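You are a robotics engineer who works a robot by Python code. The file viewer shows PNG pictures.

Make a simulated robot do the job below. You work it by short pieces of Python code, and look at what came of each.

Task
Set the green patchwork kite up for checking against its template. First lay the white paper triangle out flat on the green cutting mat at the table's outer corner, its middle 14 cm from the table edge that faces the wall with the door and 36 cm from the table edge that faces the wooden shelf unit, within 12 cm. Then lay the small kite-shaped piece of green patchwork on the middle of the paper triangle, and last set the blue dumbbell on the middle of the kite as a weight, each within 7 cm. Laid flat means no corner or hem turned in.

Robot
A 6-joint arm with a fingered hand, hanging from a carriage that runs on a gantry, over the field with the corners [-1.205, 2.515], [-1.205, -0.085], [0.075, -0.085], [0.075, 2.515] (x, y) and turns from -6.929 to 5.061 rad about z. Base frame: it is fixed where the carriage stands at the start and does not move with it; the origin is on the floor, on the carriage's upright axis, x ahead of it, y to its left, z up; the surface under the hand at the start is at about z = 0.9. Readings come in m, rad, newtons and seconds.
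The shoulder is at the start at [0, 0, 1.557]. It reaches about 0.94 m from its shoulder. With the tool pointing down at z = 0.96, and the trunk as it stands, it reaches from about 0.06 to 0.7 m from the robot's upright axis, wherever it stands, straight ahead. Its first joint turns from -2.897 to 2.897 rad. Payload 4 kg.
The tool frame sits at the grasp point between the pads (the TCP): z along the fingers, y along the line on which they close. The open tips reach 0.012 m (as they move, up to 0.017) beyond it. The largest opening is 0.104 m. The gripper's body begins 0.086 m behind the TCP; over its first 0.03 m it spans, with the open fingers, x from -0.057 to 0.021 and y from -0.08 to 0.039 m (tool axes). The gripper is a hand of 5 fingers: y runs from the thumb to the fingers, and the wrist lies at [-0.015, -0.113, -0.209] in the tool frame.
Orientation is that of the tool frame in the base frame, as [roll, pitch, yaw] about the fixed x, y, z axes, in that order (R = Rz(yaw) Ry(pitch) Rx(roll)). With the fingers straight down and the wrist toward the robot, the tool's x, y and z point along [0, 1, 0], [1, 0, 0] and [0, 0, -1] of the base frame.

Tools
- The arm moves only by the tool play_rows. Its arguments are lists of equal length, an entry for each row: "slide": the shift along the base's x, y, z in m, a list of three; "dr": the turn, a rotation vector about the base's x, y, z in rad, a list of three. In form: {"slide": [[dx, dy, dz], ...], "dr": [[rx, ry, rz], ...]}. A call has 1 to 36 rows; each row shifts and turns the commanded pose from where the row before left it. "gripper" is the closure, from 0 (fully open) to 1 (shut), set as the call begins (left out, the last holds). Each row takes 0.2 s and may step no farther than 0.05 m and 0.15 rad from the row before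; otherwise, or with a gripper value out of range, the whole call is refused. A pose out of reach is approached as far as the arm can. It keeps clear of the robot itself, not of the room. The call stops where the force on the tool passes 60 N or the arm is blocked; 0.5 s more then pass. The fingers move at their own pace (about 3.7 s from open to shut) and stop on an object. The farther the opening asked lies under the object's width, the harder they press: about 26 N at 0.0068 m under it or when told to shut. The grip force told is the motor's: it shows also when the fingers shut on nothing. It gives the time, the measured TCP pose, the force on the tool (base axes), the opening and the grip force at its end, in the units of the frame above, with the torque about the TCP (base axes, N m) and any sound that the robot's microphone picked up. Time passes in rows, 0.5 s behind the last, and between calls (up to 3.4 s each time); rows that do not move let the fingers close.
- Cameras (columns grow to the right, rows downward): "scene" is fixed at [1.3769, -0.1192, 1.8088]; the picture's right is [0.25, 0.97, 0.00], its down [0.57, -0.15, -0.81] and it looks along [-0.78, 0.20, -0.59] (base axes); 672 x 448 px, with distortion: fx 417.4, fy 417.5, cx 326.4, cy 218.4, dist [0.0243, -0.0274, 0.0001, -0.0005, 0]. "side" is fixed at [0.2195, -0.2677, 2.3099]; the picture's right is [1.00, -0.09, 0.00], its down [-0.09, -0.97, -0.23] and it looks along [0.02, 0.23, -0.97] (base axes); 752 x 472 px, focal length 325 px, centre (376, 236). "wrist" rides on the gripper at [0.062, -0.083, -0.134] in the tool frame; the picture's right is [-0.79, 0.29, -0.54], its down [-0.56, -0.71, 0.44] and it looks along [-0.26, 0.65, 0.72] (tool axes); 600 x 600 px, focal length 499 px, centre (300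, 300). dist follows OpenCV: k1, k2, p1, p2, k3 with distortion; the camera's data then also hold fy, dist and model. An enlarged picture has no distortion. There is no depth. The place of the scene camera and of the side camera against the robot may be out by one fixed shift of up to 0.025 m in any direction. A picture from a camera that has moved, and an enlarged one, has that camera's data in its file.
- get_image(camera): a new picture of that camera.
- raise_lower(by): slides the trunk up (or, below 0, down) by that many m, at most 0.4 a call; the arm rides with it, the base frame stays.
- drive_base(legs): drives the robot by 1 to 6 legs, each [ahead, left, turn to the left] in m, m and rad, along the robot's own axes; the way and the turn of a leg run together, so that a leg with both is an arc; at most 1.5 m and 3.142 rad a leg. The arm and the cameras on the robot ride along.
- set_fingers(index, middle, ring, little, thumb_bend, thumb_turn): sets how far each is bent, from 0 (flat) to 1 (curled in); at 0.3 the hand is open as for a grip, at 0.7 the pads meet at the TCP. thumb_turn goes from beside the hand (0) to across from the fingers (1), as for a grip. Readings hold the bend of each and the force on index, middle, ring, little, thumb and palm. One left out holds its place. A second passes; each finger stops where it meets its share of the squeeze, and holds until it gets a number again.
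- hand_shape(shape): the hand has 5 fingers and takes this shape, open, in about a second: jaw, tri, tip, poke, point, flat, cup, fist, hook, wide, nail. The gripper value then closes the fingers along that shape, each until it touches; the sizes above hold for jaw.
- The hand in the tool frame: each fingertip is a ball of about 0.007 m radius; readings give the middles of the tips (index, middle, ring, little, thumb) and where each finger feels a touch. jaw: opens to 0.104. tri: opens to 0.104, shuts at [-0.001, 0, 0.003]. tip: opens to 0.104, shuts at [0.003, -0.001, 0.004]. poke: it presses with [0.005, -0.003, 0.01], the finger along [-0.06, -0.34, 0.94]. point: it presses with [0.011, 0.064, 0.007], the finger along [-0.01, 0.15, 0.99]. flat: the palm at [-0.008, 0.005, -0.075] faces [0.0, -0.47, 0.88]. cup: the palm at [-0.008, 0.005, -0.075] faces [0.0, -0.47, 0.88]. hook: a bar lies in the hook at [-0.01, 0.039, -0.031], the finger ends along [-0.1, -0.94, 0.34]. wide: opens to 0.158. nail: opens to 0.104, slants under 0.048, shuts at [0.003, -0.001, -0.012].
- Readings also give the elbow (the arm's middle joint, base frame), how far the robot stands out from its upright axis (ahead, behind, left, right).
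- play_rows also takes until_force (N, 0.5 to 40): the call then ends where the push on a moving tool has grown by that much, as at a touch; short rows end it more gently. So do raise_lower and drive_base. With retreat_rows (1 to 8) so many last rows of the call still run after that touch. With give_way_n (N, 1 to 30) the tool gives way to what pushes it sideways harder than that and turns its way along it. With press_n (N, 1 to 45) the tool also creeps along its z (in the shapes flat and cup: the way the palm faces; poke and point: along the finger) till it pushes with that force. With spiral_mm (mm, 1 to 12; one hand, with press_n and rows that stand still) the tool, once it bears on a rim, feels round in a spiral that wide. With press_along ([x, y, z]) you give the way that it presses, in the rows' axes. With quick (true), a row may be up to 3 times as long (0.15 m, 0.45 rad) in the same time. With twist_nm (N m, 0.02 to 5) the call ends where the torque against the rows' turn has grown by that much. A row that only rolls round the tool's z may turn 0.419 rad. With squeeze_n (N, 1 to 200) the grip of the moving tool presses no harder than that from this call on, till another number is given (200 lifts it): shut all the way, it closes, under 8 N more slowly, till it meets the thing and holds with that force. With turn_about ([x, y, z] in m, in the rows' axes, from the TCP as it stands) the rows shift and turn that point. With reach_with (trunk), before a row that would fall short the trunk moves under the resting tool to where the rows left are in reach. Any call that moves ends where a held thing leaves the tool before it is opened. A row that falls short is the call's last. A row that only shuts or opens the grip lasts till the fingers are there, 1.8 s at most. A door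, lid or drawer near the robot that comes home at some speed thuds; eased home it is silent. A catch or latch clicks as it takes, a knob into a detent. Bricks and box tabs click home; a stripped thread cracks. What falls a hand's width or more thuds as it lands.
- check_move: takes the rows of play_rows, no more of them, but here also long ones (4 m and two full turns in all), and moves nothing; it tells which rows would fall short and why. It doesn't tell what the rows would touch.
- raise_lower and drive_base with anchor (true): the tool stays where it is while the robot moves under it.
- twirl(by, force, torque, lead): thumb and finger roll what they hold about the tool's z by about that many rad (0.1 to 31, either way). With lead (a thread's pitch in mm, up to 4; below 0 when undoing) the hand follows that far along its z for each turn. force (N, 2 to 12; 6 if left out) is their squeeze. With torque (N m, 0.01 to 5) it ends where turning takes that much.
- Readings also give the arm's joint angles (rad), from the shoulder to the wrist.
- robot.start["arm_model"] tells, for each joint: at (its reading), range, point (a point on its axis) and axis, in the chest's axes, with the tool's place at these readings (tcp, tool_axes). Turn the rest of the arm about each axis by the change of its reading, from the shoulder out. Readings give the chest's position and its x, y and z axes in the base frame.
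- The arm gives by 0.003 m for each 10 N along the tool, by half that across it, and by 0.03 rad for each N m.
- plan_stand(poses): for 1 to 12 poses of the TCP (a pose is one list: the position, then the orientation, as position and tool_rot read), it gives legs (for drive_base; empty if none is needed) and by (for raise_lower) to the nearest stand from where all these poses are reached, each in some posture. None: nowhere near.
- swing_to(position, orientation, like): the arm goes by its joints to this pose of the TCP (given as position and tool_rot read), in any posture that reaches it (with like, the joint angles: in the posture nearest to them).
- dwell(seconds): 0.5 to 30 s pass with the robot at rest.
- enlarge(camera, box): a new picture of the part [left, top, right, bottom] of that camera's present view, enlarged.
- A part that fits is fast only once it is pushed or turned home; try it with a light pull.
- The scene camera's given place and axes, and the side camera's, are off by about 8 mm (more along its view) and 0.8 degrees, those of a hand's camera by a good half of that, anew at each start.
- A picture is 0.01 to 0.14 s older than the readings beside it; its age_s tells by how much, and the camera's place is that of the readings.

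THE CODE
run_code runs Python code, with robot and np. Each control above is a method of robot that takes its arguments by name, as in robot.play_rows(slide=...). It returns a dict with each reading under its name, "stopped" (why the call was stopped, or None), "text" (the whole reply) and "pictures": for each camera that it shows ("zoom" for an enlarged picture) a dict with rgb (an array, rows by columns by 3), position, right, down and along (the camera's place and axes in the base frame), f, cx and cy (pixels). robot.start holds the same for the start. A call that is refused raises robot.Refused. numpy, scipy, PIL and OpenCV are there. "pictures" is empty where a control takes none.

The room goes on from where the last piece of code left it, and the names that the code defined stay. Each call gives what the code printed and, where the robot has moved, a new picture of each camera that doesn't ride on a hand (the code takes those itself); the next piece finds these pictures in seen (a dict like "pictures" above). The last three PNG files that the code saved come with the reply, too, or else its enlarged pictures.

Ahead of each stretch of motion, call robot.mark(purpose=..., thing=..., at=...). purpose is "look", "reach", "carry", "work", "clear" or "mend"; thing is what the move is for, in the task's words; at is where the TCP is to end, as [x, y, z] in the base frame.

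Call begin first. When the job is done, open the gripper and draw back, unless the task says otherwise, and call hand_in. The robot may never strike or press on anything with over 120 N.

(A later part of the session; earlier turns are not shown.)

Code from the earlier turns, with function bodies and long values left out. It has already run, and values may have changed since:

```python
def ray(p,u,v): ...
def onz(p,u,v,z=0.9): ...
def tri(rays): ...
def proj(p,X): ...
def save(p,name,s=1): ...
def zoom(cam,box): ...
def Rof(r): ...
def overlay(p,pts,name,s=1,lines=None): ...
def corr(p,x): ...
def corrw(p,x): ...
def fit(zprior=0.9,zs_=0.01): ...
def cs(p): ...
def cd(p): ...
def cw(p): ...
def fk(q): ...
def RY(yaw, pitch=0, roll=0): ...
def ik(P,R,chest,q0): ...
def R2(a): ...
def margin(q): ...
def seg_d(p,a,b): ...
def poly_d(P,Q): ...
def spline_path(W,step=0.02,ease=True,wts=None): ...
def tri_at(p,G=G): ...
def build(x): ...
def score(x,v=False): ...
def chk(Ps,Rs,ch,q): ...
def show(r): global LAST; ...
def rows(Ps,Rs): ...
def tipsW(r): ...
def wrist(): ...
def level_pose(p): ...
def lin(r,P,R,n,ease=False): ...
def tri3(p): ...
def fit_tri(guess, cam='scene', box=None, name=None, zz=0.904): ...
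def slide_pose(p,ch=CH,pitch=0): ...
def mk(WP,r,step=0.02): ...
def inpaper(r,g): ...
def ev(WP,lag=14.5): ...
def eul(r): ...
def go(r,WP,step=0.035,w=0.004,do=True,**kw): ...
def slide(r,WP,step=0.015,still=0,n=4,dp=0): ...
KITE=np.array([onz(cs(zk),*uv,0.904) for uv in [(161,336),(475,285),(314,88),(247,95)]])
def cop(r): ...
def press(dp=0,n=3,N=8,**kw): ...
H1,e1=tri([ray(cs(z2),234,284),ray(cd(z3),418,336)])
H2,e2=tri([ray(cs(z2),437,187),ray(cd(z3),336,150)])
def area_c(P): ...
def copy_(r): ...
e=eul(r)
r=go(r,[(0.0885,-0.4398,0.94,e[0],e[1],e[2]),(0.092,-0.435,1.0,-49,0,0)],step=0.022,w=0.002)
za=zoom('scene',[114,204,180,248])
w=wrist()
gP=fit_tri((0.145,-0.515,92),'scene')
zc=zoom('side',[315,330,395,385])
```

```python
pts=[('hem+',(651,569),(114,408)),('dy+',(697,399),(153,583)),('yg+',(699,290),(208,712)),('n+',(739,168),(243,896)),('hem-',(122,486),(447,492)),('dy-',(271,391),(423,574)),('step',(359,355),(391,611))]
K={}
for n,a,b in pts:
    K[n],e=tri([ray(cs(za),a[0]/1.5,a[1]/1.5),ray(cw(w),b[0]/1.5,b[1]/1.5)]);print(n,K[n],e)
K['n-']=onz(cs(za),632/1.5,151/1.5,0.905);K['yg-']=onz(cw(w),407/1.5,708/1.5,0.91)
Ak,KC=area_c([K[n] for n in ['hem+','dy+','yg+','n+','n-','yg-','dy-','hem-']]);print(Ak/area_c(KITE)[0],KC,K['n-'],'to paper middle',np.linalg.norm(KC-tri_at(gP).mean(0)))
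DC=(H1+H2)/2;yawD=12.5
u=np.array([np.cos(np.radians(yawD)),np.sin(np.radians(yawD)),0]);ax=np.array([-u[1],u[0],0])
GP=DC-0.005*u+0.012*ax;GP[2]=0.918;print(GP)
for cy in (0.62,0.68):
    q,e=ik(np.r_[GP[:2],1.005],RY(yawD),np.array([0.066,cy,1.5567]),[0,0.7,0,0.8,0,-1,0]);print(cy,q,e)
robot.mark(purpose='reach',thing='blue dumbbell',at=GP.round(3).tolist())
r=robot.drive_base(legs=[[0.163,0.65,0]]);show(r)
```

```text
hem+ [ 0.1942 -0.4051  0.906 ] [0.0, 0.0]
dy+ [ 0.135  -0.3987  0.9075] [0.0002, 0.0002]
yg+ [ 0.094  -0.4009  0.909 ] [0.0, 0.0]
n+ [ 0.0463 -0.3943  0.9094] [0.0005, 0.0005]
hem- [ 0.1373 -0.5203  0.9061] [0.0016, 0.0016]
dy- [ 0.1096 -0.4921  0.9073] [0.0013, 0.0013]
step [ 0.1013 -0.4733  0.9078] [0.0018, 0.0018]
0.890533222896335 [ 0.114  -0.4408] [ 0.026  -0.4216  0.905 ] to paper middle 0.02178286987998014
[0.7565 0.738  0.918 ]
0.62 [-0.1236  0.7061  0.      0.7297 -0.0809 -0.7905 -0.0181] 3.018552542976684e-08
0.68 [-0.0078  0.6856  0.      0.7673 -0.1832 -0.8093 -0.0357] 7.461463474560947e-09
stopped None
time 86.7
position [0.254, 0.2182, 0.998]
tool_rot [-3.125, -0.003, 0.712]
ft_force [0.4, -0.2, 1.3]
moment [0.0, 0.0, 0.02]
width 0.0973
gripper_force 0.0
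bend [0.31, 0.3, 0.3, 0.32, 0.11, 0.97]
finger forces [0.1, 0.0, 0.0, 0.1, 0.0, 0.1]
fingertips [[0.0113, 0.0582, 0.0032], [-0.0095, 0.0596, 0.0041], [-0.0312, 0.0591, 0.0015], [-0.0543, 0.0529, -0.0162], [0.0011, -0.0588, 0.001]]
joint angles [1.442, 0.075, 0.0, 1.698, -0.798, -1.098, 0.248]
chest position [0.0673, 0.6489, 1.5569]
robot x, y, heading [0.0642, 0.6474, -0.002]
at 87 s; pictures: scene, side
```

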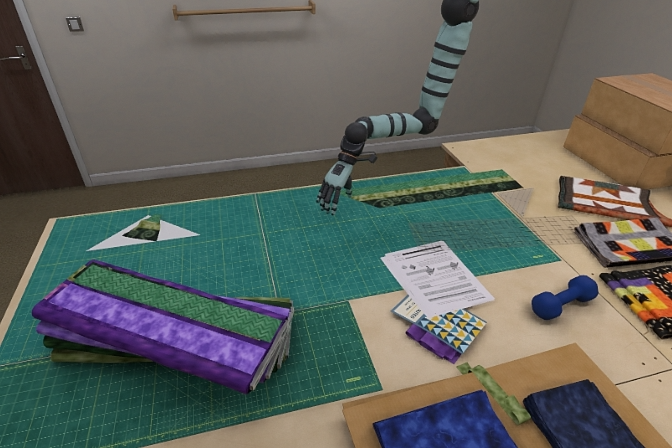

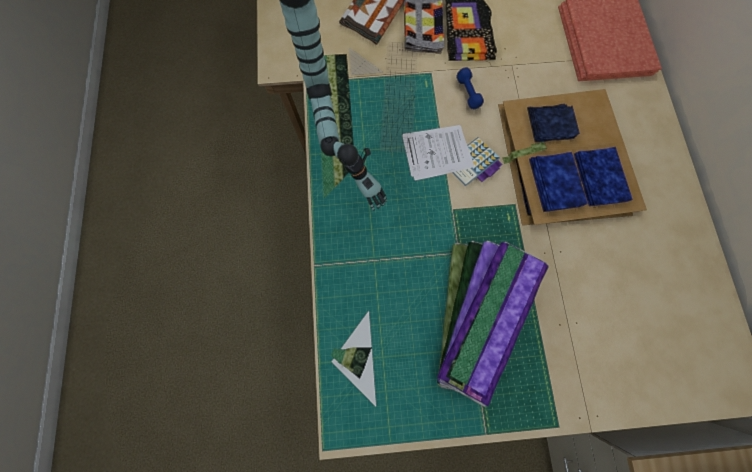

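```python
r=go(r,[(0.52,0.46,1.035,-18,0,0),(0.70,0.665,1.035,6,0,0),(GP[0],GP[1],1.01,yawD,0,0)],step=0.044,w=0.002,gripper=0.25,squeeze_n=200)
zc=zoom('side',[315,330,395,385]);save(zc,'c.png',1.3)
T=tipsW(r);Tg=T.copy();Tg[:,2]=0.939
def ring(C,rad): return [C+rad*(np.cos(t)*u+np.sin(t)*np.array([0,0,1])) for t in np.linspace(0,2*np.pi,25)]
LD=[[H1,H2],ring(H1,0.039),ring(H2,0.039),ring(DC,0.0167)]
w=wrist();overlay(cw(w),Tg,'a.png',1.5,LD)
z=zoom('scene',[510,225,660,325]);overlay(cs(z),np.r_[T,Tg],'b.png',1.5,LD)
```

```text
19 rows; zmin 0.998 every row is in reach
fingertips at the last pose, as now bent (base frame): [[0.811, 0.761, 1.006], [0.817, 0.741, 1.006], [0.821, 0.72, 1.009], [0.821, 0.696, 1.027], [0.699, 0.726, 1.008]]
stopped None
time 93.2
position [0.7593, 0.7364, 1.0113]
tool_rot [-3.141, 0.001, 1.787]
ft_force [-0.4, 0.2, 1.1]
moment [0.01, 0.03, -0.01]
width 0.0782
gripper_force 0.1
bend [0.4, 0.4, 0.4, 0.4, 0.4, 0.99]
finger forces [0.1, 0.1, 0.1, 0.0, 0.0, 0.0]
fingertips [[0.0099, 0.0466, 0.004], [-0.0096, 0.0456, 0.0038], [-0.0305, 0.0471, 0.0002], [-0.0526, 0.0453, -0.0133], [-0.0004, -0.0466, 0.0023]]
joint angles [-0.068, 0.688, 0.0, 0.785, -0.131, -0.829, -0.024]
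chest position [0.0674, 0.6493, 1.5569]
robot x, y, heading [0.0643, 0.6477, -0.002]
* joints allow a turn about the tool's z of [0.698, -0.349]
at 93 s; pictures: scene, side, c.png, a.png, b.png
```

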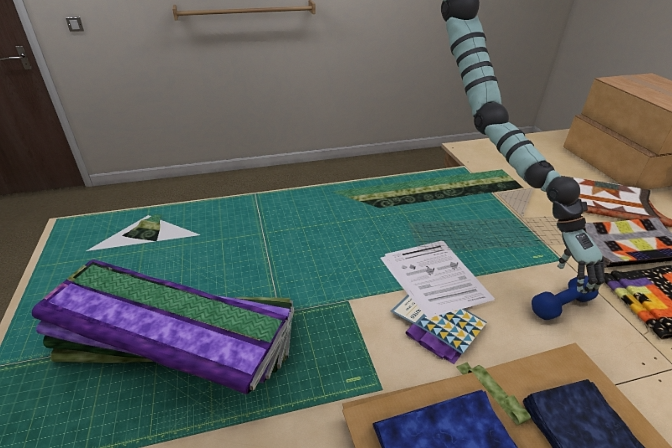

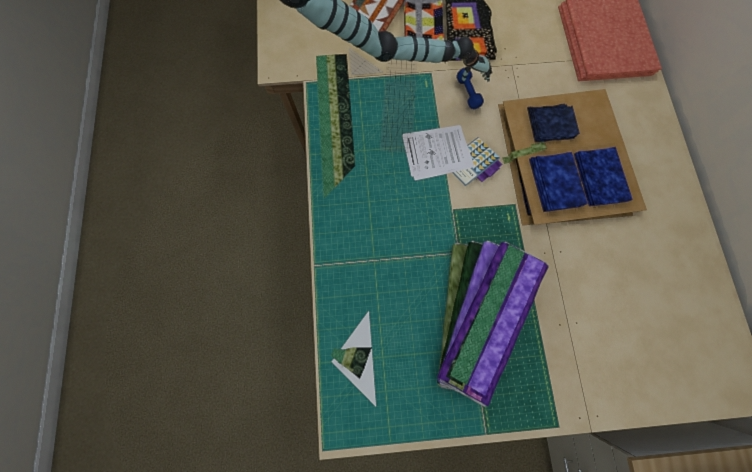

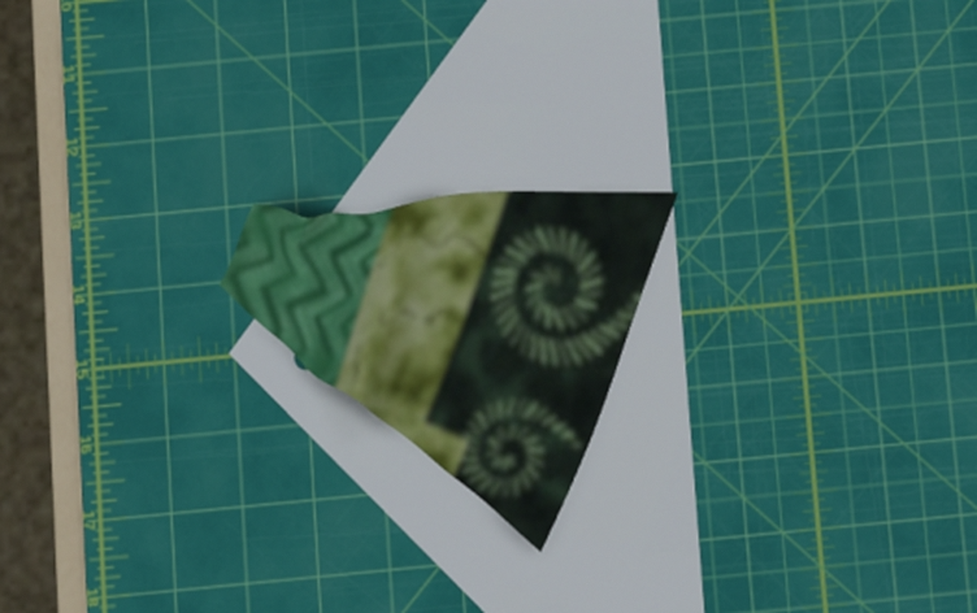

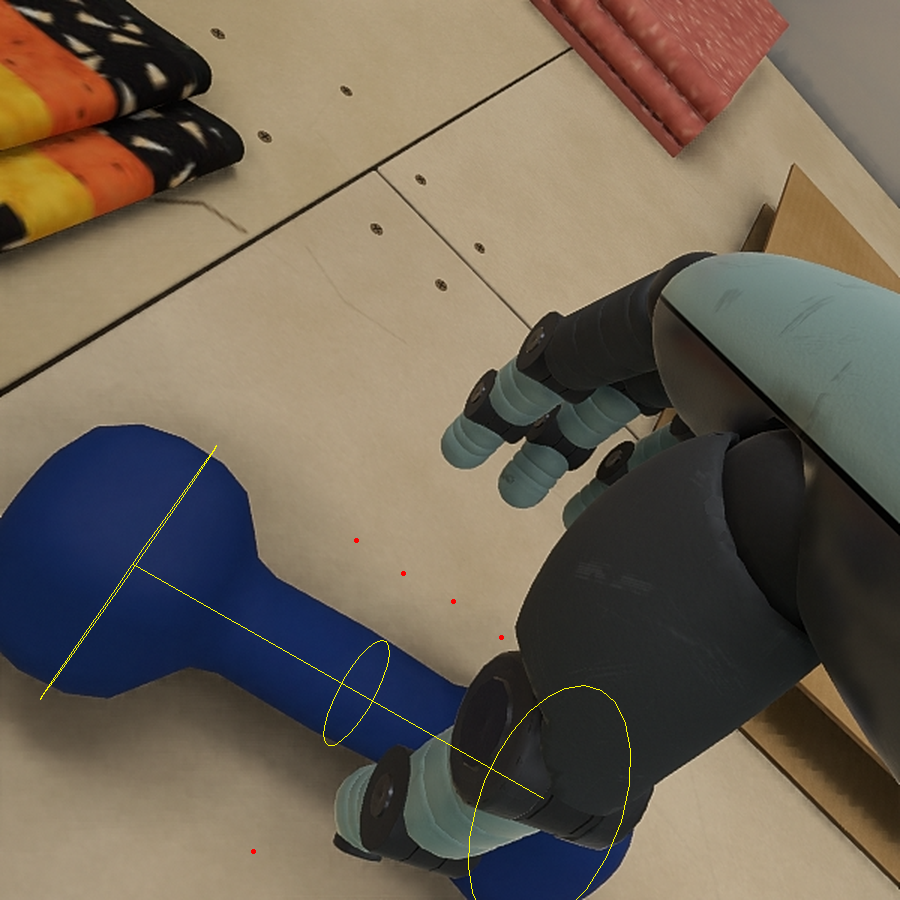

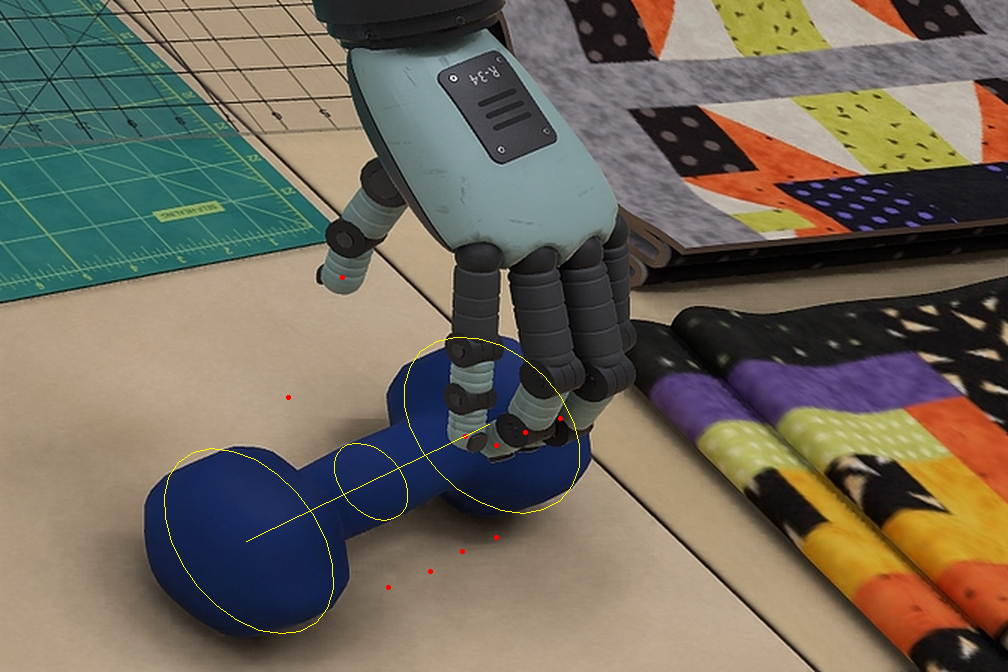

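```python
poly=np.array([(677,193),(541,551),(457,475),(400,427),(335,386),(297,353),(253,320),(221,282),(251,206),(280,206),(305,216),(380,211),(440,198),(512,191)])/1.3
KP=np.array([onz(cd(zc),*p,0.907) for p in poly]);Ak,KC=area_c(KP);print(Ak/area_c(KITE)[0],KC,KP[[0,1,7,8]])
r=robot.raise_lower(by=-0.092);show(r)
if r['stopped'] is None and np.linalg.norm(r['ft_force'])<5:
    r=robot.play_rows(slide=[[0,0,0]]*4,dr=[[0,0,0]]*4,gripper=1);show(r)
w=wrist();overlay(cw(w),[],'a.png',1.5,LD)
z=zoom('scene',[510,225,660,325]);overlay(cs(z),[],'b.png',1.5,LD)
```

```text
0.8927933723356793 [ 0.1142 -0.4413] [[ 0.1947 -0.4049  0.907 ]
 [ 0.1361 -0.5211  0.907 ]
 [ 0.0281 -0.4206  0.907 ]
 [ 0.0405 -0.3956  0.907 ]]
stopped None
time 94.9
position [0.7588, 0.7367, 0.9196]
tool_rot [-3.141, 0.001, 1.787]
ft_force [0.1, -0.5, -0.8]
moment [0.0, -0.02, 0.02]
width 0.0782
gripper_force 0.0
bend [0.4, 0.4, 0.4, 0.4, 0.4, 0.99]
finger forces [0.0, 0.0, 0.0, 0.1, 0.1, 0.1]
fingertips [[0.0099, 0.0466, 0.004], [-0.0096, 0.0456, 0.0038], [-0.0305, 0.0471, 0.0002], [-0.0526, 0.0453, -0.0133], [-0.0004, -0.0466, 0.0023]]
joint angles [-0.068, 0.686, 0.0, 0.789, -0.131, -0.831, -0.023]
chest position [0.069, 0.649, 1.465]
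robot x, y, heading [0.0643, 0.6477, -0.002]
stopped None
time 98.6
position [0.7588, 0.7369, 0.9191]
tool_rot [3.141, 0.001, 1.791]
ft_force [2.1, 0.8, 0.1]
moment [0.05, -0.06, 0.08]
width 0.0118
gripper_force 25.8
bend [0.66, 0.69, 0.64, 0.58, 0.65, 1.0]
finger forces [15.4, 5.1, 2.4, 2.1, 25.2, 0.0]
fingertips [[0.0069, 0.0132, 0.003], [-0.0098, 0.0087, 0.0043], [-0.027, 0.015, 0.0002], [-0.0475, 0.0231, -0.0116], [0.0005, -0.0109, 0.0026]]
joint angles [-0.066, 0.684, 0.0, 0.784, -0.138, -0.82, -0.023]
chest position [0.0689, 0.649, 1.4649]
robot x, y, heading [0.0643, 0.6477, -0.002]
* mean force [0.92, 0.34, -0.08]
* touch [[0.0067, 0.0182, -0.0118], [-0.0091, 0.0109, -0.0024], [-0.0269, 0.0135, -0.0045], [-0.0472, 0.0194, -0.0127], [0.0002, -0.0118, -0.0101]]
* joints allow a turn about the tool's z of [0.698, -0.349]
at 99 s; pictures: scene, side, a.png, b.png
```

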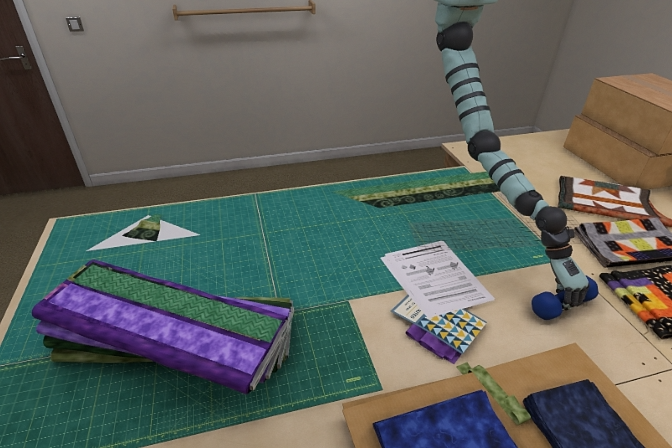

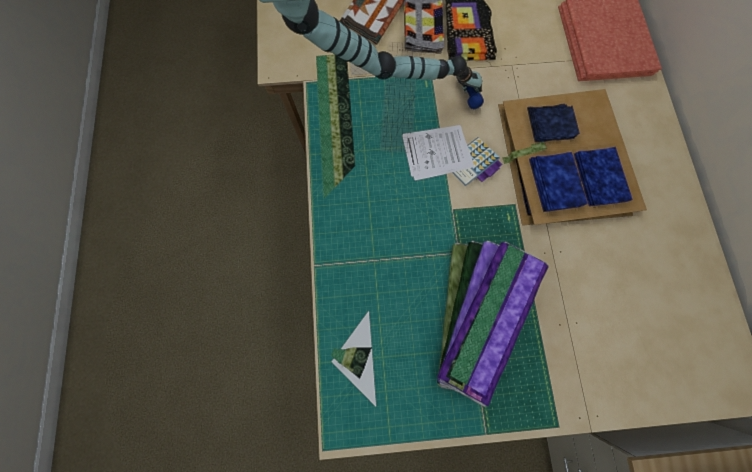

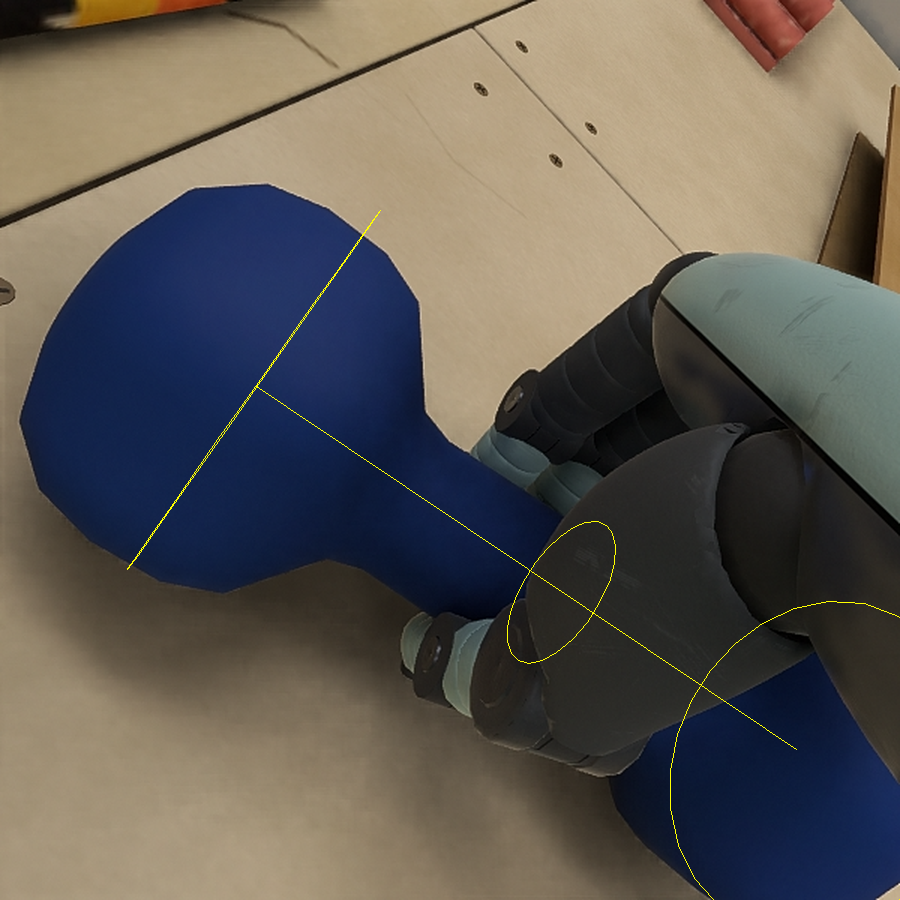

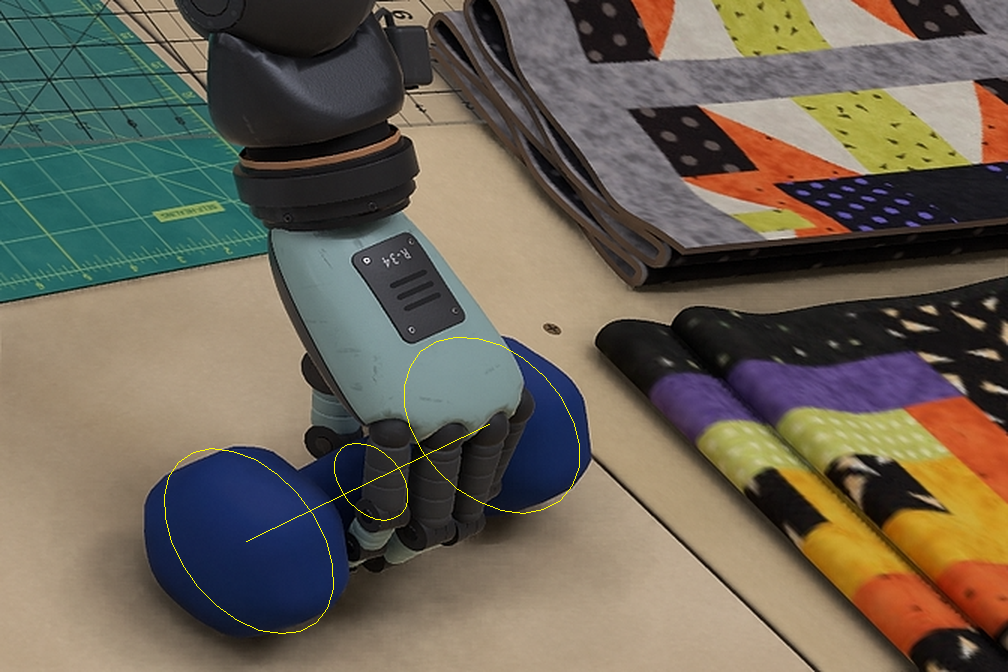

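```python
rG=r;Wg=w
DT=Rof(r).inv().apply(DC-np.array(r['position']));print('centre in tool',DT)
PLc=np.array([0.104,-0.434,0.943]);PL=PLc-RY(-110).apply(DT);print(PL)
robot.mark(purpose='carry',thing='blue dumbbell',at=PL.round(3).tolist())
r=robot.play_rows(slide=[[0,0,0.004],[0,0,0.007],[0,0,0.009],[0,0,0.01],[0,0,0.006]],dr=[[0,0,0]]*5);show(r);print(eul(r))
def DL(r):
    R=Rof(r)*Rof(rG).inv();return [[R.apply(X-np.array(rG['position']))+r['position'] for X in L] for L in LD]
w=wrist();overlay(cw(w),[],'a.png',1.2,DL(r))
z=zoom('scene',[510,225,660,325]);overlay(cs(z),[],'b.png',1.2,DL(r))
WPD=[(0.745,0.715,0.99,9,0,0),(0.66,0.47,1.005,-22,0,0),(0.43,0.19,1.005,-66,0,0),(PL[0],0.075,0.995,-110,0,0)]
_=go(r,WPD,step=0.038,w=0.002,do=False)
```

```text
centre in tool [-0.0105  0.0029 -0.0197]
[ 0.1149 -0.4348  0.9233]
stopped None
time 100.2
position [0.7552, 0.7368, 0.9552]
tool_rot [-3.139, -0.007, 1.788]
ft_force [0.7, 1.2, -18.5]
moment [0.23, 0.07, 0.01]
width 0.0114
gripper_force 25.9
bend [0.7, 0.71, 0.63, 0.6, 0.65, 1.0]
finger forces [17.4, 4.5, 6.0, 1.5, 25.5, 0.1]
fingertips [[0.0067, 0.0087, 0.0021], [-0.0101, 0.0055, 0.0019], [-0.0273, 0.0162, 0.0016], [-0.0483, 0.0214, -0.0121], [-0.0009, -0.0058, 0.0002]]
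joint angles [-0.059, 0.658, 0.0, 0.951, -0.18, -0.965, 0.024]
chest position [0.0673, 0.6481, 1.4647]
robot x, y, heading [0.0643, 0.6477, -0.002]
* touch [[0.0077, 0.0191, -0.0222], [-0.0106, 0.0101, -0.0054], [-0.0277, 0.0127, -0.0026], [-0.0456, 0.0155, -0.0107], [-0.0007, -0.0116, -0.0202]]
* joints allow a turn about the tool's z of [0.873, -0.524]
[12.4459  0.1485  0.4011]
30 rows; zmin 0.9552 every row is in reach
fingertips at the last pose, as now bent (base frame): [[0.121, 0.064, 0.993], [0.107, 0.073, 0.993], [0.088, 0.069, 0.994], [0.067, 0.071, 1.008], [0.121, 0.08, 0.995]]
[[   0.7552    0.7368    0.9552   12.4459    0.1485    0.4011]
 [   0.7523    0.731     0.9657   11.5032    0.1036    0.2798]
 [   0.7462    0.7179    0.9864    9.4312    0.0154    0.0415]
 [   0.7372    0.6947    1.0083    6.1027   -0.0751   -0.2027]
 [   0.7275    0.6664    1.0209    2.3328   -0.1228   -0.3315]
 [   0.7172    0.6341    1.0261   -1.7913   -0.1361   -0.3676]
 [   0.7061    0.5987    1.0256   -6.1822   -0.1236   -0.3337]
 [   0.694     0.5614    1.0212  -10.7525   -0.0935   -0.2526]
 [   0.6808    0.5233    1.0146  -15.4147   -0.0544   -0.147 ]
 [   0.6664    0.4854    1.0076  -20.0815   -0.0147   -0.0397]
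 [   0.6506    0.4488    1.0019  -24.6691    0.0176    0.0475]
 [   0.6334    0.414     0.9981  -29.1502    0.0395    0.1067]
 [   0.6148    0.3809    0.996   -33.5432    0.0524    0.1413]
 [   0.5948    0.3497    0.9952  -37.8679    0.0575    0.1553]
 [   0.5735    0.3202    0.9955  -42.1437    0.0564    0.1523]
 [   0.5507    0.2926    0.9967  -46.3905    0.0504    0.1362]
 [   0.5267    0.2669    0.9984  -50.6277    0.041     0.1107]
 [   0.5013    0.243     1.0005  -54.8751    0.0295    0.0795]
 [   0.4747    0.2209    1.0025  -59.1522    0.0172    0.0465]
 [   0.4467    0.2008    1.0042  -63.4788    0.0057    0.0155]
 [   0.4174    0.1825    1.0054  -67.874    -0.0037   -0.0099]
 [   0.387     0.166     1.006   -72.3451   -0.0103   -0.0278]
 [   0.3555    0.1511    1.0059  -76.8844   -0.0145   -0.0391]
 [   0.323     0.1377    1.0053  -81.4834   -0.0165   -0.0445]
 [   0.2897    0.1254    1.0043  -86.1338   -0.0166   -0.0449]
 [   0.2558    0.1142    1.0029  -90.8268   -0.0152   -0.041 ]
 [   0.2213    0.1037    1.0012  -95.5541   -0.0125   -0.0338]
 [   0.1864    0.0939    0.9993 -100.3072   -0.0089   -0.0241]
 [   0.1512    0.0845    0.9972 -105.0775   -0.0047   -0.0127]
 [   0.1265    0.078     0.9957 -108.4224   -0.0015   -0.0041]
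 [   0.1149    0.075     0.995  -110.       -0.        0.    ]]
[0.92 0.98 0.91 0.82 0.76 0.73 0.71 0.71 0.72 0.73 0.74 0.75 0.75 0.75
 0.75 0.75 0.75 0.75 0.7  0.62 0.55 0.48 0.42 0.36 0.32 0.3  0.28 0.27
 0.27 0.28 0.29]
at 100 s; pictures: scene, side, a.png, b.png
```

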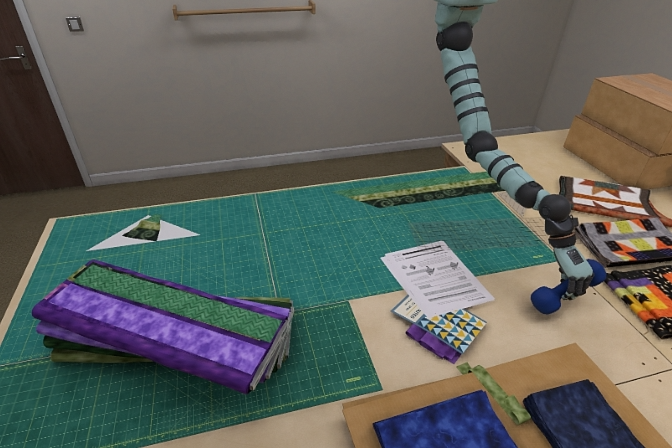

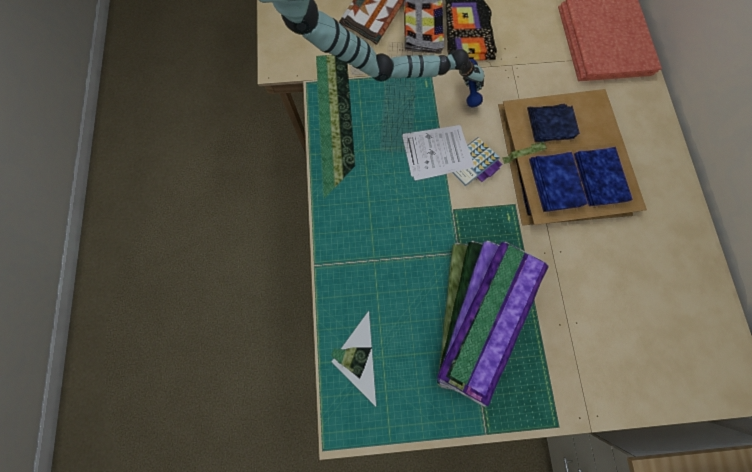

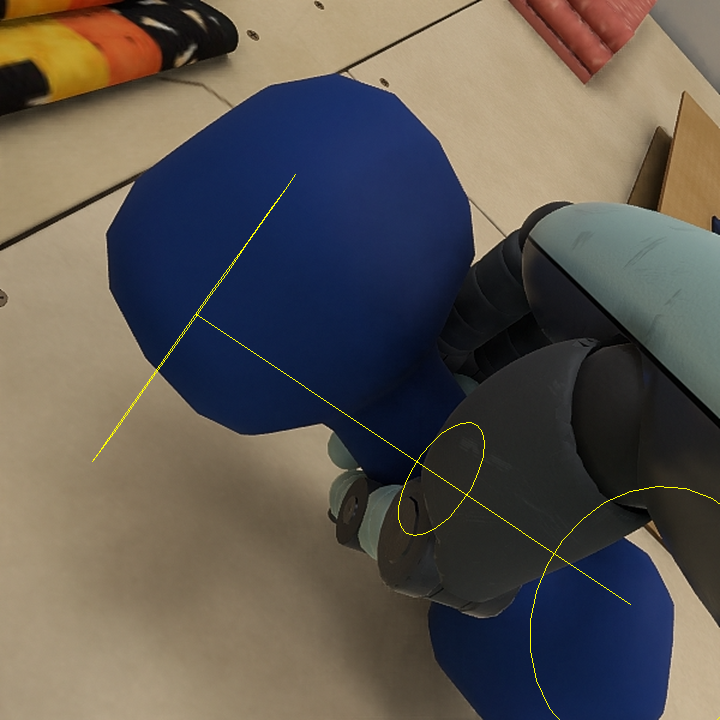

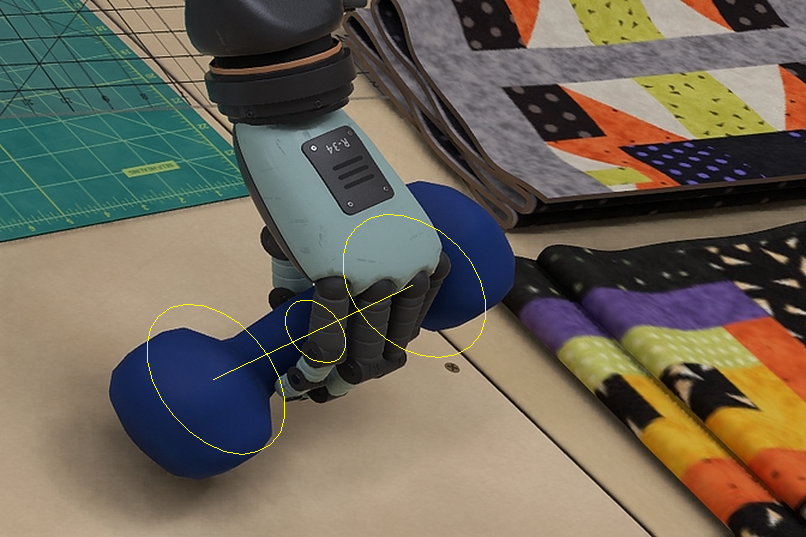

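```python
def blue(p):
    im=p['rgb'].astype(int);return ((im[...,2]-im[...,0]>22)&(im[...,2]-im[...,1]>14)&(im[...,0]<70)).astype(np.uint8)
Hb,eb=tri([ray(cs(z),446/1.2,255/1.2),ray(cw(w),290/1.2,256/1.2)]);print(Hb,eb)
zd=zoom('side',[430,45,520,120]);save(zd,'c.png',1.3)
o,d=ray(cs(z),190/1.2,403/1.2);t=((DC-o)@u)/(d@u);Ha=o+t*d;print(Ha,np.linalg.norm(Ha-Hb),np.degrees(np.arcsin((Hb-Ha)[2]/np.linalg.norm(Ha-Hb))))
w2=wrist();print('changed px',np.abs(blue(w2).astype(int)-blue(w)).sum())
```

```text
[0.7529 0.7943 1.005 ] [0.0037, 0.0037]
[0.7839 0.6372 0.9699] 0.1639379408543893 12.346531575143858
changed px 378
at 100 s; pictures: c.png
```

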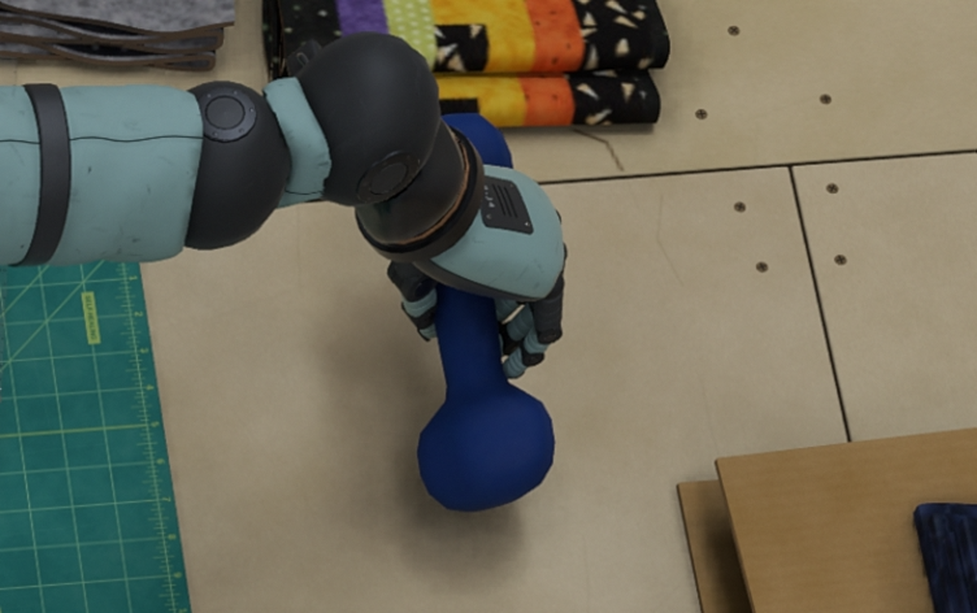

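```python
Ha,ea=tri([ray(cs(z),190/1.2,403/1.2),ray(cd(zd),486/1.3,447/1.3)]);v=Hb-Ha
print(Ha,ea,np.linalg.norm(v),'tilt',np.degrees(np.arcsin(v[2]/np.linalg.norm(v))),'az',np.degrees(np.arctan2(v[1],v[0])))
HaT=Rof(r).inv().apply(Ha-r['position']);HbT=Rof(r).inv().apply(Hb-r['position']);print(HaT,HbT,(HaT+HbT)/2)
for roll in(-10,-14,-18):
    R=RY(-105,0,roll);a,b=R.apply(HaT),R.apply(HbT);print(roll,a,b,np.degrees(np.arctan2(*(b-a)[1::-1])),'tips z',R.apply(r['fingertips'])[:,2])
WPD=[(0.735,0.69,0.995,6,0,-4),(0.655,0.47,1.012,-21,0,-10),(0.43,0.19,1.012,-63,0,-14),(0.115,0.075,1.0,-105,0,-15)]
_=go(r,WPD,step=0.036,w=0.002,do=False)
```

```text
[0.7704 0.6549 0.9517] [0.0009, 0.0009] 0.15027118331934644 tilt 20.755656502161766 az 97.18708481919712
[-0.0833 -0.0028  0.0029] [ 0.057   0.01   -0.0494] [-0.0132  0.0036 -0.0233]
-10 [-0.079   0.024   0.0116] [ 0.0599 -0.0264  0.0388] -19.94537066956979 tips z [-0.0032 -0.0001  0.0032  0.0203 -0.    ]
-14 [-0.078   0.0238  0.0173] [ 0.0624 -0.027   0.0342] -19.894593803390748 tips z [-0.0037  0.0006  0.0051  0.0234  0.    ]
-18 [-0.0767  0.0234  0.023 ] [ 0.0645 -0.0276  0.0294] -19.868209790677305 tips z [-0.0041  0.0013  0.0069  0.0264  0.0001]
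31 rows; zmin 0.9552 every row is in reach
fingertips at the last pose, as now bent (base frame): [[0.122, 0.064, 0.996], [0.108, 0.071, 1.001], [0.09, 0.066, 1.006], [0.072, 0.065, 1.024], [0.121, 0.08, 1.0]]
[[   0.7552    0.7368    0.9552   12.4459    0.1485    0.4011]
 [   0.7517    0.7289    0.9628   11.3409    0.1197   -0.4185]
 [   0.7442    0.712     0.9784    8.9797    0.0609   -2.113 ]
 [   0.7335    0.6863    0.9973    5.5056   -0.0081   -4.2746]
 [   0.723     0.658     1.01      1.8523   -0.0506   -5.9742]
 [   0.7125    0.6275    1.0172   -1.9597   -0.0696   -7.2535]
 [   0.7016    0.5953    1.0201   -5.8951   -0.0703   -8.1914]
 [   0.6903    0.5619    1.0198   -9.9184   -0.058    -8.8666]
 [   0.6782    0.528     1.0175  -13.9945   -0.0378   -9.3581]
 [   0.6651    0.494     1.0142  -18.0878   -0.015    -9.7447]
 [   0.6508    0.4605    1.0112  -22.1632    0.0052  -10.1048]
 [   0.6351    0.4279    1.0091  -26.2006    0.0198  -10.4877]
 [   0.6182    0.3964    1.0079  -30.2062    0.0289  -10.891 ]
 [   0.5998    0.366     1.0074  -34.1889    0.0335  -11.3073]
 [   0.5802    0.3368    1.0074  -38.1578    0.0343  -11.7288]
 [   0.5593    0.309     1.0079  -42.1217    0.032   -12.1481]
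 [   0.537     0.2826    1.0087  -46.0897    0.0274  -12.5576]
 [   0.5136    0.2578    1.0097  -50.0707    0.0213  -12.9498]
 [   0.4888    0.2346    1.0106  -54.0737    0.0143  -13.3171]
 [   0.4628    0.2132    1.0114  -58.1076    0.0074  -13.6519]
 [   0.4356    0.1937    1.0119  -62.1813    0.0011  -13.9466]
 [   0.4072    0.1761    1.0121  -66.3027   -0.0038  -14.1949]
 [   0.3776    0.1603    1.0118  -70.4705   -0.0071  -14.3981]
 [   0.3471    0.1461    1.0111  -74.6797   -0.0092  -14.5611]
 [   0.3157    0.1333    1.0101  -78.9251   -0.01    -14.6891]
 [   0.2835    0.1218    1.0089  -83.2016   -0.0099  -14.787 ]
 [   0.2508    0.1113    1.0074  -87.5039   -0.0089  -14.8597]
 [   0.2175    0.1015    1.0057  -91.827    -0.0073  -14.9123]
 [   0.1839    0.0924    1.0039  -96.1657   -0.0052  -14.9498]
 [   0.15      0.0837    1.002  -100.5149   -0.0027  -14.9772]
 [   0.1262    0.0778    1.0006 -103.5627   -0.0009  -14.9929]
 [   0.115     0.075     1.     -105.       -0.      -15.    ]]
[0.92 0.98 0.92 0.84 0.8  0.78 0.78 0.73 0.66 0.61 0.57 0.53 0.49 0.45
 0.41 0.37 0.33 0.29 0.25 0.22 0.18 0.15 0.12 0.09 0.07 0.05 0.04 0.03
 0.04 0.05 0.06 0.06]
at 100 s; pictures: scene, side
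```

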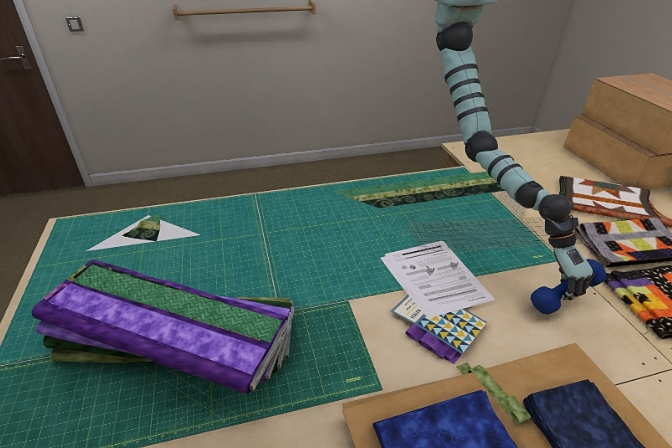

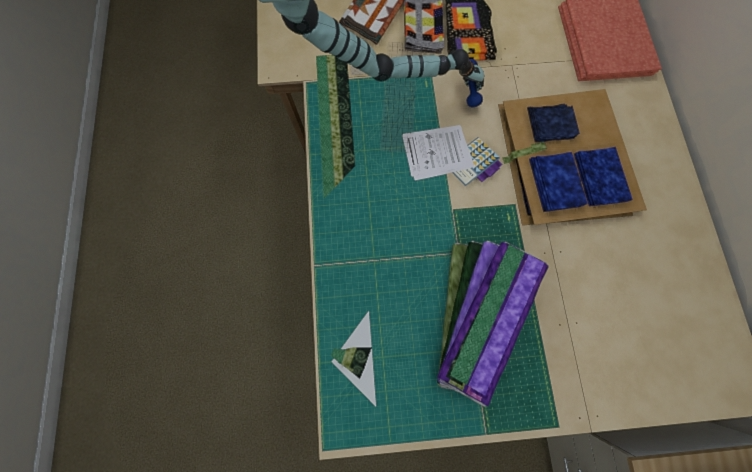

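```python
r=robot.raise_lower(by=0.065);show(r)
WPD=[(0.655,0.47,1.018,-21,0,-11),(0.43,0.2,1.005,-63,0,-17),(0.117,0.085,0.99,-104,0,-19)]
if r['stopped'] is None and r['ft_force'][2]<-15:
    r=go(r,WPD,step=0.036,w=0.002)
print(eul(r))
def DL(r):
    R=Rof(r);a=R.apply(HaT)+r['position'];b=R.apply(HbT)+r['position'];v=(b-a)/np.linalg.norm(b-a)
    n1=np.cross(v,[0,0,1]);n1/=np.linalg.norm(n1);n2=np.cross(v,n1)
    return [[a,b]]+[[C+0.039*(np.cos(t)*n1+np.sin(t)*n2) for t in np.linspace(0,2*np.pi,25)] for C in(a,b)]
w=wrist();overlay(cw(w),[],'a.png',1.2,DL(r))
z=zoom('scene',[230,140,350,220]);overlay(cs(z),[],'b.png',1.2,DL(r))
```

```text
stopped None
time 101.6
position [0.7564, 0.7366, 1.0192]
tool_rot [-3.138, -0.001, 1.79]
ft_force [0.0, 0.1, -17.5]
moment [0.19, 0.11, 0.0]
width 0.0122
gripper_force 25.7
bend [0.7, 0.71, 0.63, 0.6, 0.65, 1.0]
finger forces [16.6, 4.5, 6.1, 1.2, 25.0, 0.1]
fingertips [[0.0067, 0.0087, 0.0021], [-0.0101, 0.0055, 0.0019], [-0.0273, 0.0162, 0.0016], [-0.0469, 0.0212, -0.0123], [0.0004, -0.0062, -0.0003]]
joint angles [-0.063, 0.66, 0.0, 0.946, -0.166, -0.962, 0.009]
chest position [0.068, 0.6484, 1.53]
robot x, y, heading [0.0643, 0.6477, -0.002]
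* touch [[0.0076, 0.0202, -0.0218], [-0.0107, 0.0096, -0.0059], [-0.0276, 0.0133, -0.0021], [-0.047, 0.0158, -0.0108], [-0.0007, -0.0124, -0.0205]]
30 rows; zmin 0.99 every row is in reach
fingertips at the last pose, as now bent (base frame): [[0.122, 0.074, 0.988], [0.108, 0.081, 0.993], [0.09, 0.075, 1.0], [0.075, 0.074, 1.019], [0.121, 0.09, 0.992]]
stopped None
time 108.1
position [0.1217, 0.0853, 0.9925]
tool_rot [3.133, 0.328, -0.245]
ft_force [0.1, -0.2, -17.7]
moment [0.03, -0.08, 0.03]
width 0.0123
gripper_force 26.1
bend [0.7, 0.71, 0.63, 0.61, 0.65, 1.0]
finger forces [17.0, 4.5, 5.6, 0.9, 25.1, 0.0]
fingertips [[0.0067, 0.0087, 0.0021], [-0.0101, 0.0055, 0.0019], [-0.0273, 0.0162, 0.0016], [-0.0469, 0.0212, -0.0123], [0.001, -0.006, -0.0016]]
joint angles [1.145, 0.457, 0.0, 1.196, 1.154, -0.887, -0.623]
chest position [0.0689, 0.6496, 1.5299]
robot x, y, heading [0.0643, 0.6477, -0.002]
* touch [[0.008, 0.0202, -0.022], [-0.0112, 0.01, -0.0052], [-0.0282, 0.012, -0.0026], [-0.0465, 0.0167, -0.0112], [-0.0006, -0.0119, -0.0199]]
* joints allow a turn about the tool's z of [0.524, -0.698]
[-103.8789   -0.4661  -18.7937]
at 108 s; pictures: scene, side, a.png, b.png
```

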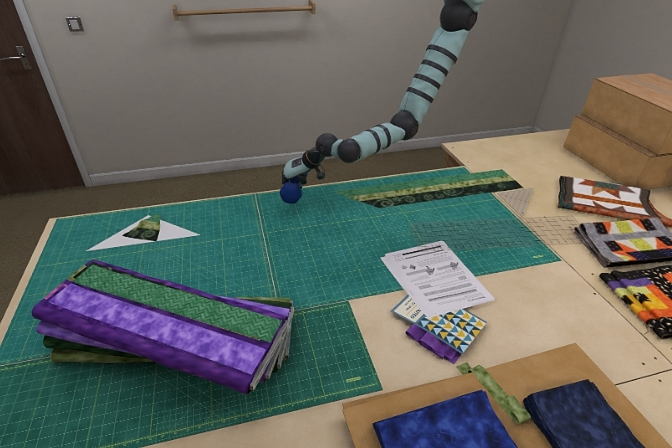

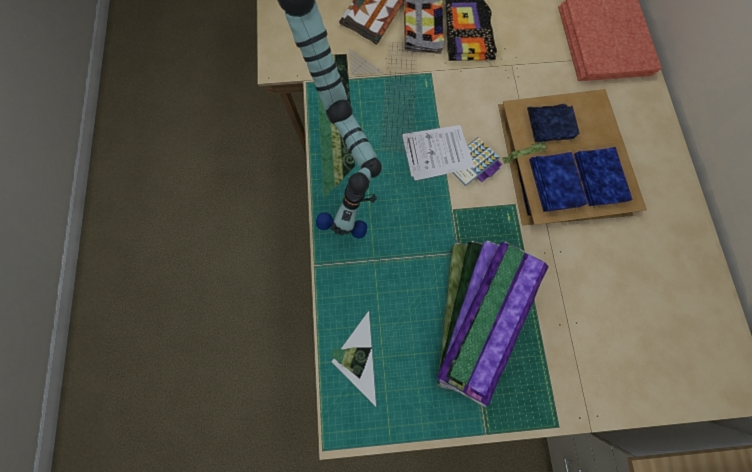

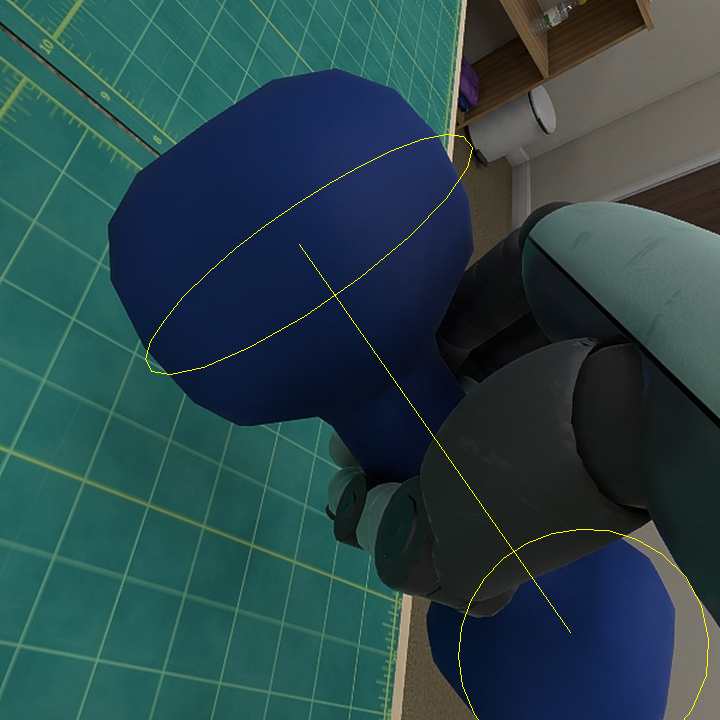

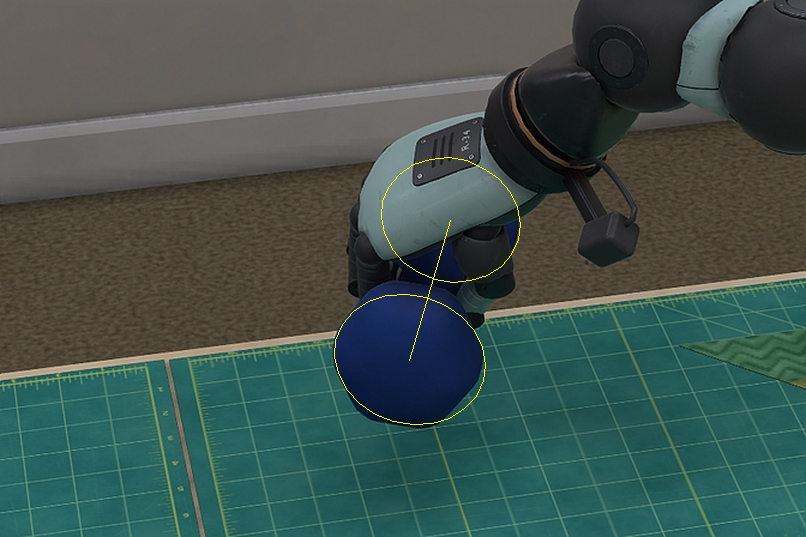

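```python
CT=(HaT+HbT)/2;Cn=Rof(r).apply(CT)+r['position'];print(Cn)
PLc=np.array([0.105,-0.435,0.942]);PL=PLc-Rof(r).apply(CT);print(PL)
robot.mark(purpose='carry',thing='blue dumbbell',at=PL.round(3).tolist())
r=robot.drive_base(legs=[[0,float(PLc[1]-Cn[1]),0]]);show(r)
zd=zoom('side',[295,320,405,395]);overlay(cd(zd),[],'c.png',1.3,DL(r))
z=zoom('scene',[85,160,205,250]);overlay(cs(z),[],'b.png',1.4,DL(r))
print(DL(r)[0])
```

```text
[0.1161 0.0832 1.0188]
[ 0.1106 -0.4329  0.9157]
stopped None
time 111.3
position [0.1131, -0.4388, 0.9918]
tool_rot [3.139, 0.334, -0.252]
ft_force [0.0, 0.8, -17.5]
moment [0.03, -0.14, -0.01]
width 0.0121
gripper_force 26.3
bend [0.7, 0.71, 0.63, 0.61, 0.65, 1.0]
finger forces [17.0, 4.6, 5.6, 0.9, 25.1, 0.1]
fingertips [[0.0067, 0.0087, 0.0021], [-0.0101, 0.0055, 0.0019], [-0.0273, 0.0162, 0.0016], [-0.0469, 0.0212, -0.0123], [0.001, -0.006, -0.0016]]
joint angles [1.143, 0.461, 0.0, 1.192, 1.164, -0.887, -0.634]
chest position [0.0662, 0.1234, 1.5309]
robot x, y, heading [0.0652, 0.1202, -0.014]
* touch [[0.0076, 0.0202, -0.0227], [-0.0108, 0.0092, -0.0048], [-0.0283, 0.0115, -0.0023], [-0.0473, 0.0156, -0.0101], [0.0, -0.0118, -0.02]]
[array([ 0.0367, -0.4163,  1.0164]), array([ 0.1785, -0.4658,  1.0198])]
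at 111 s; pictures: scene, side, c.png, b.png
```

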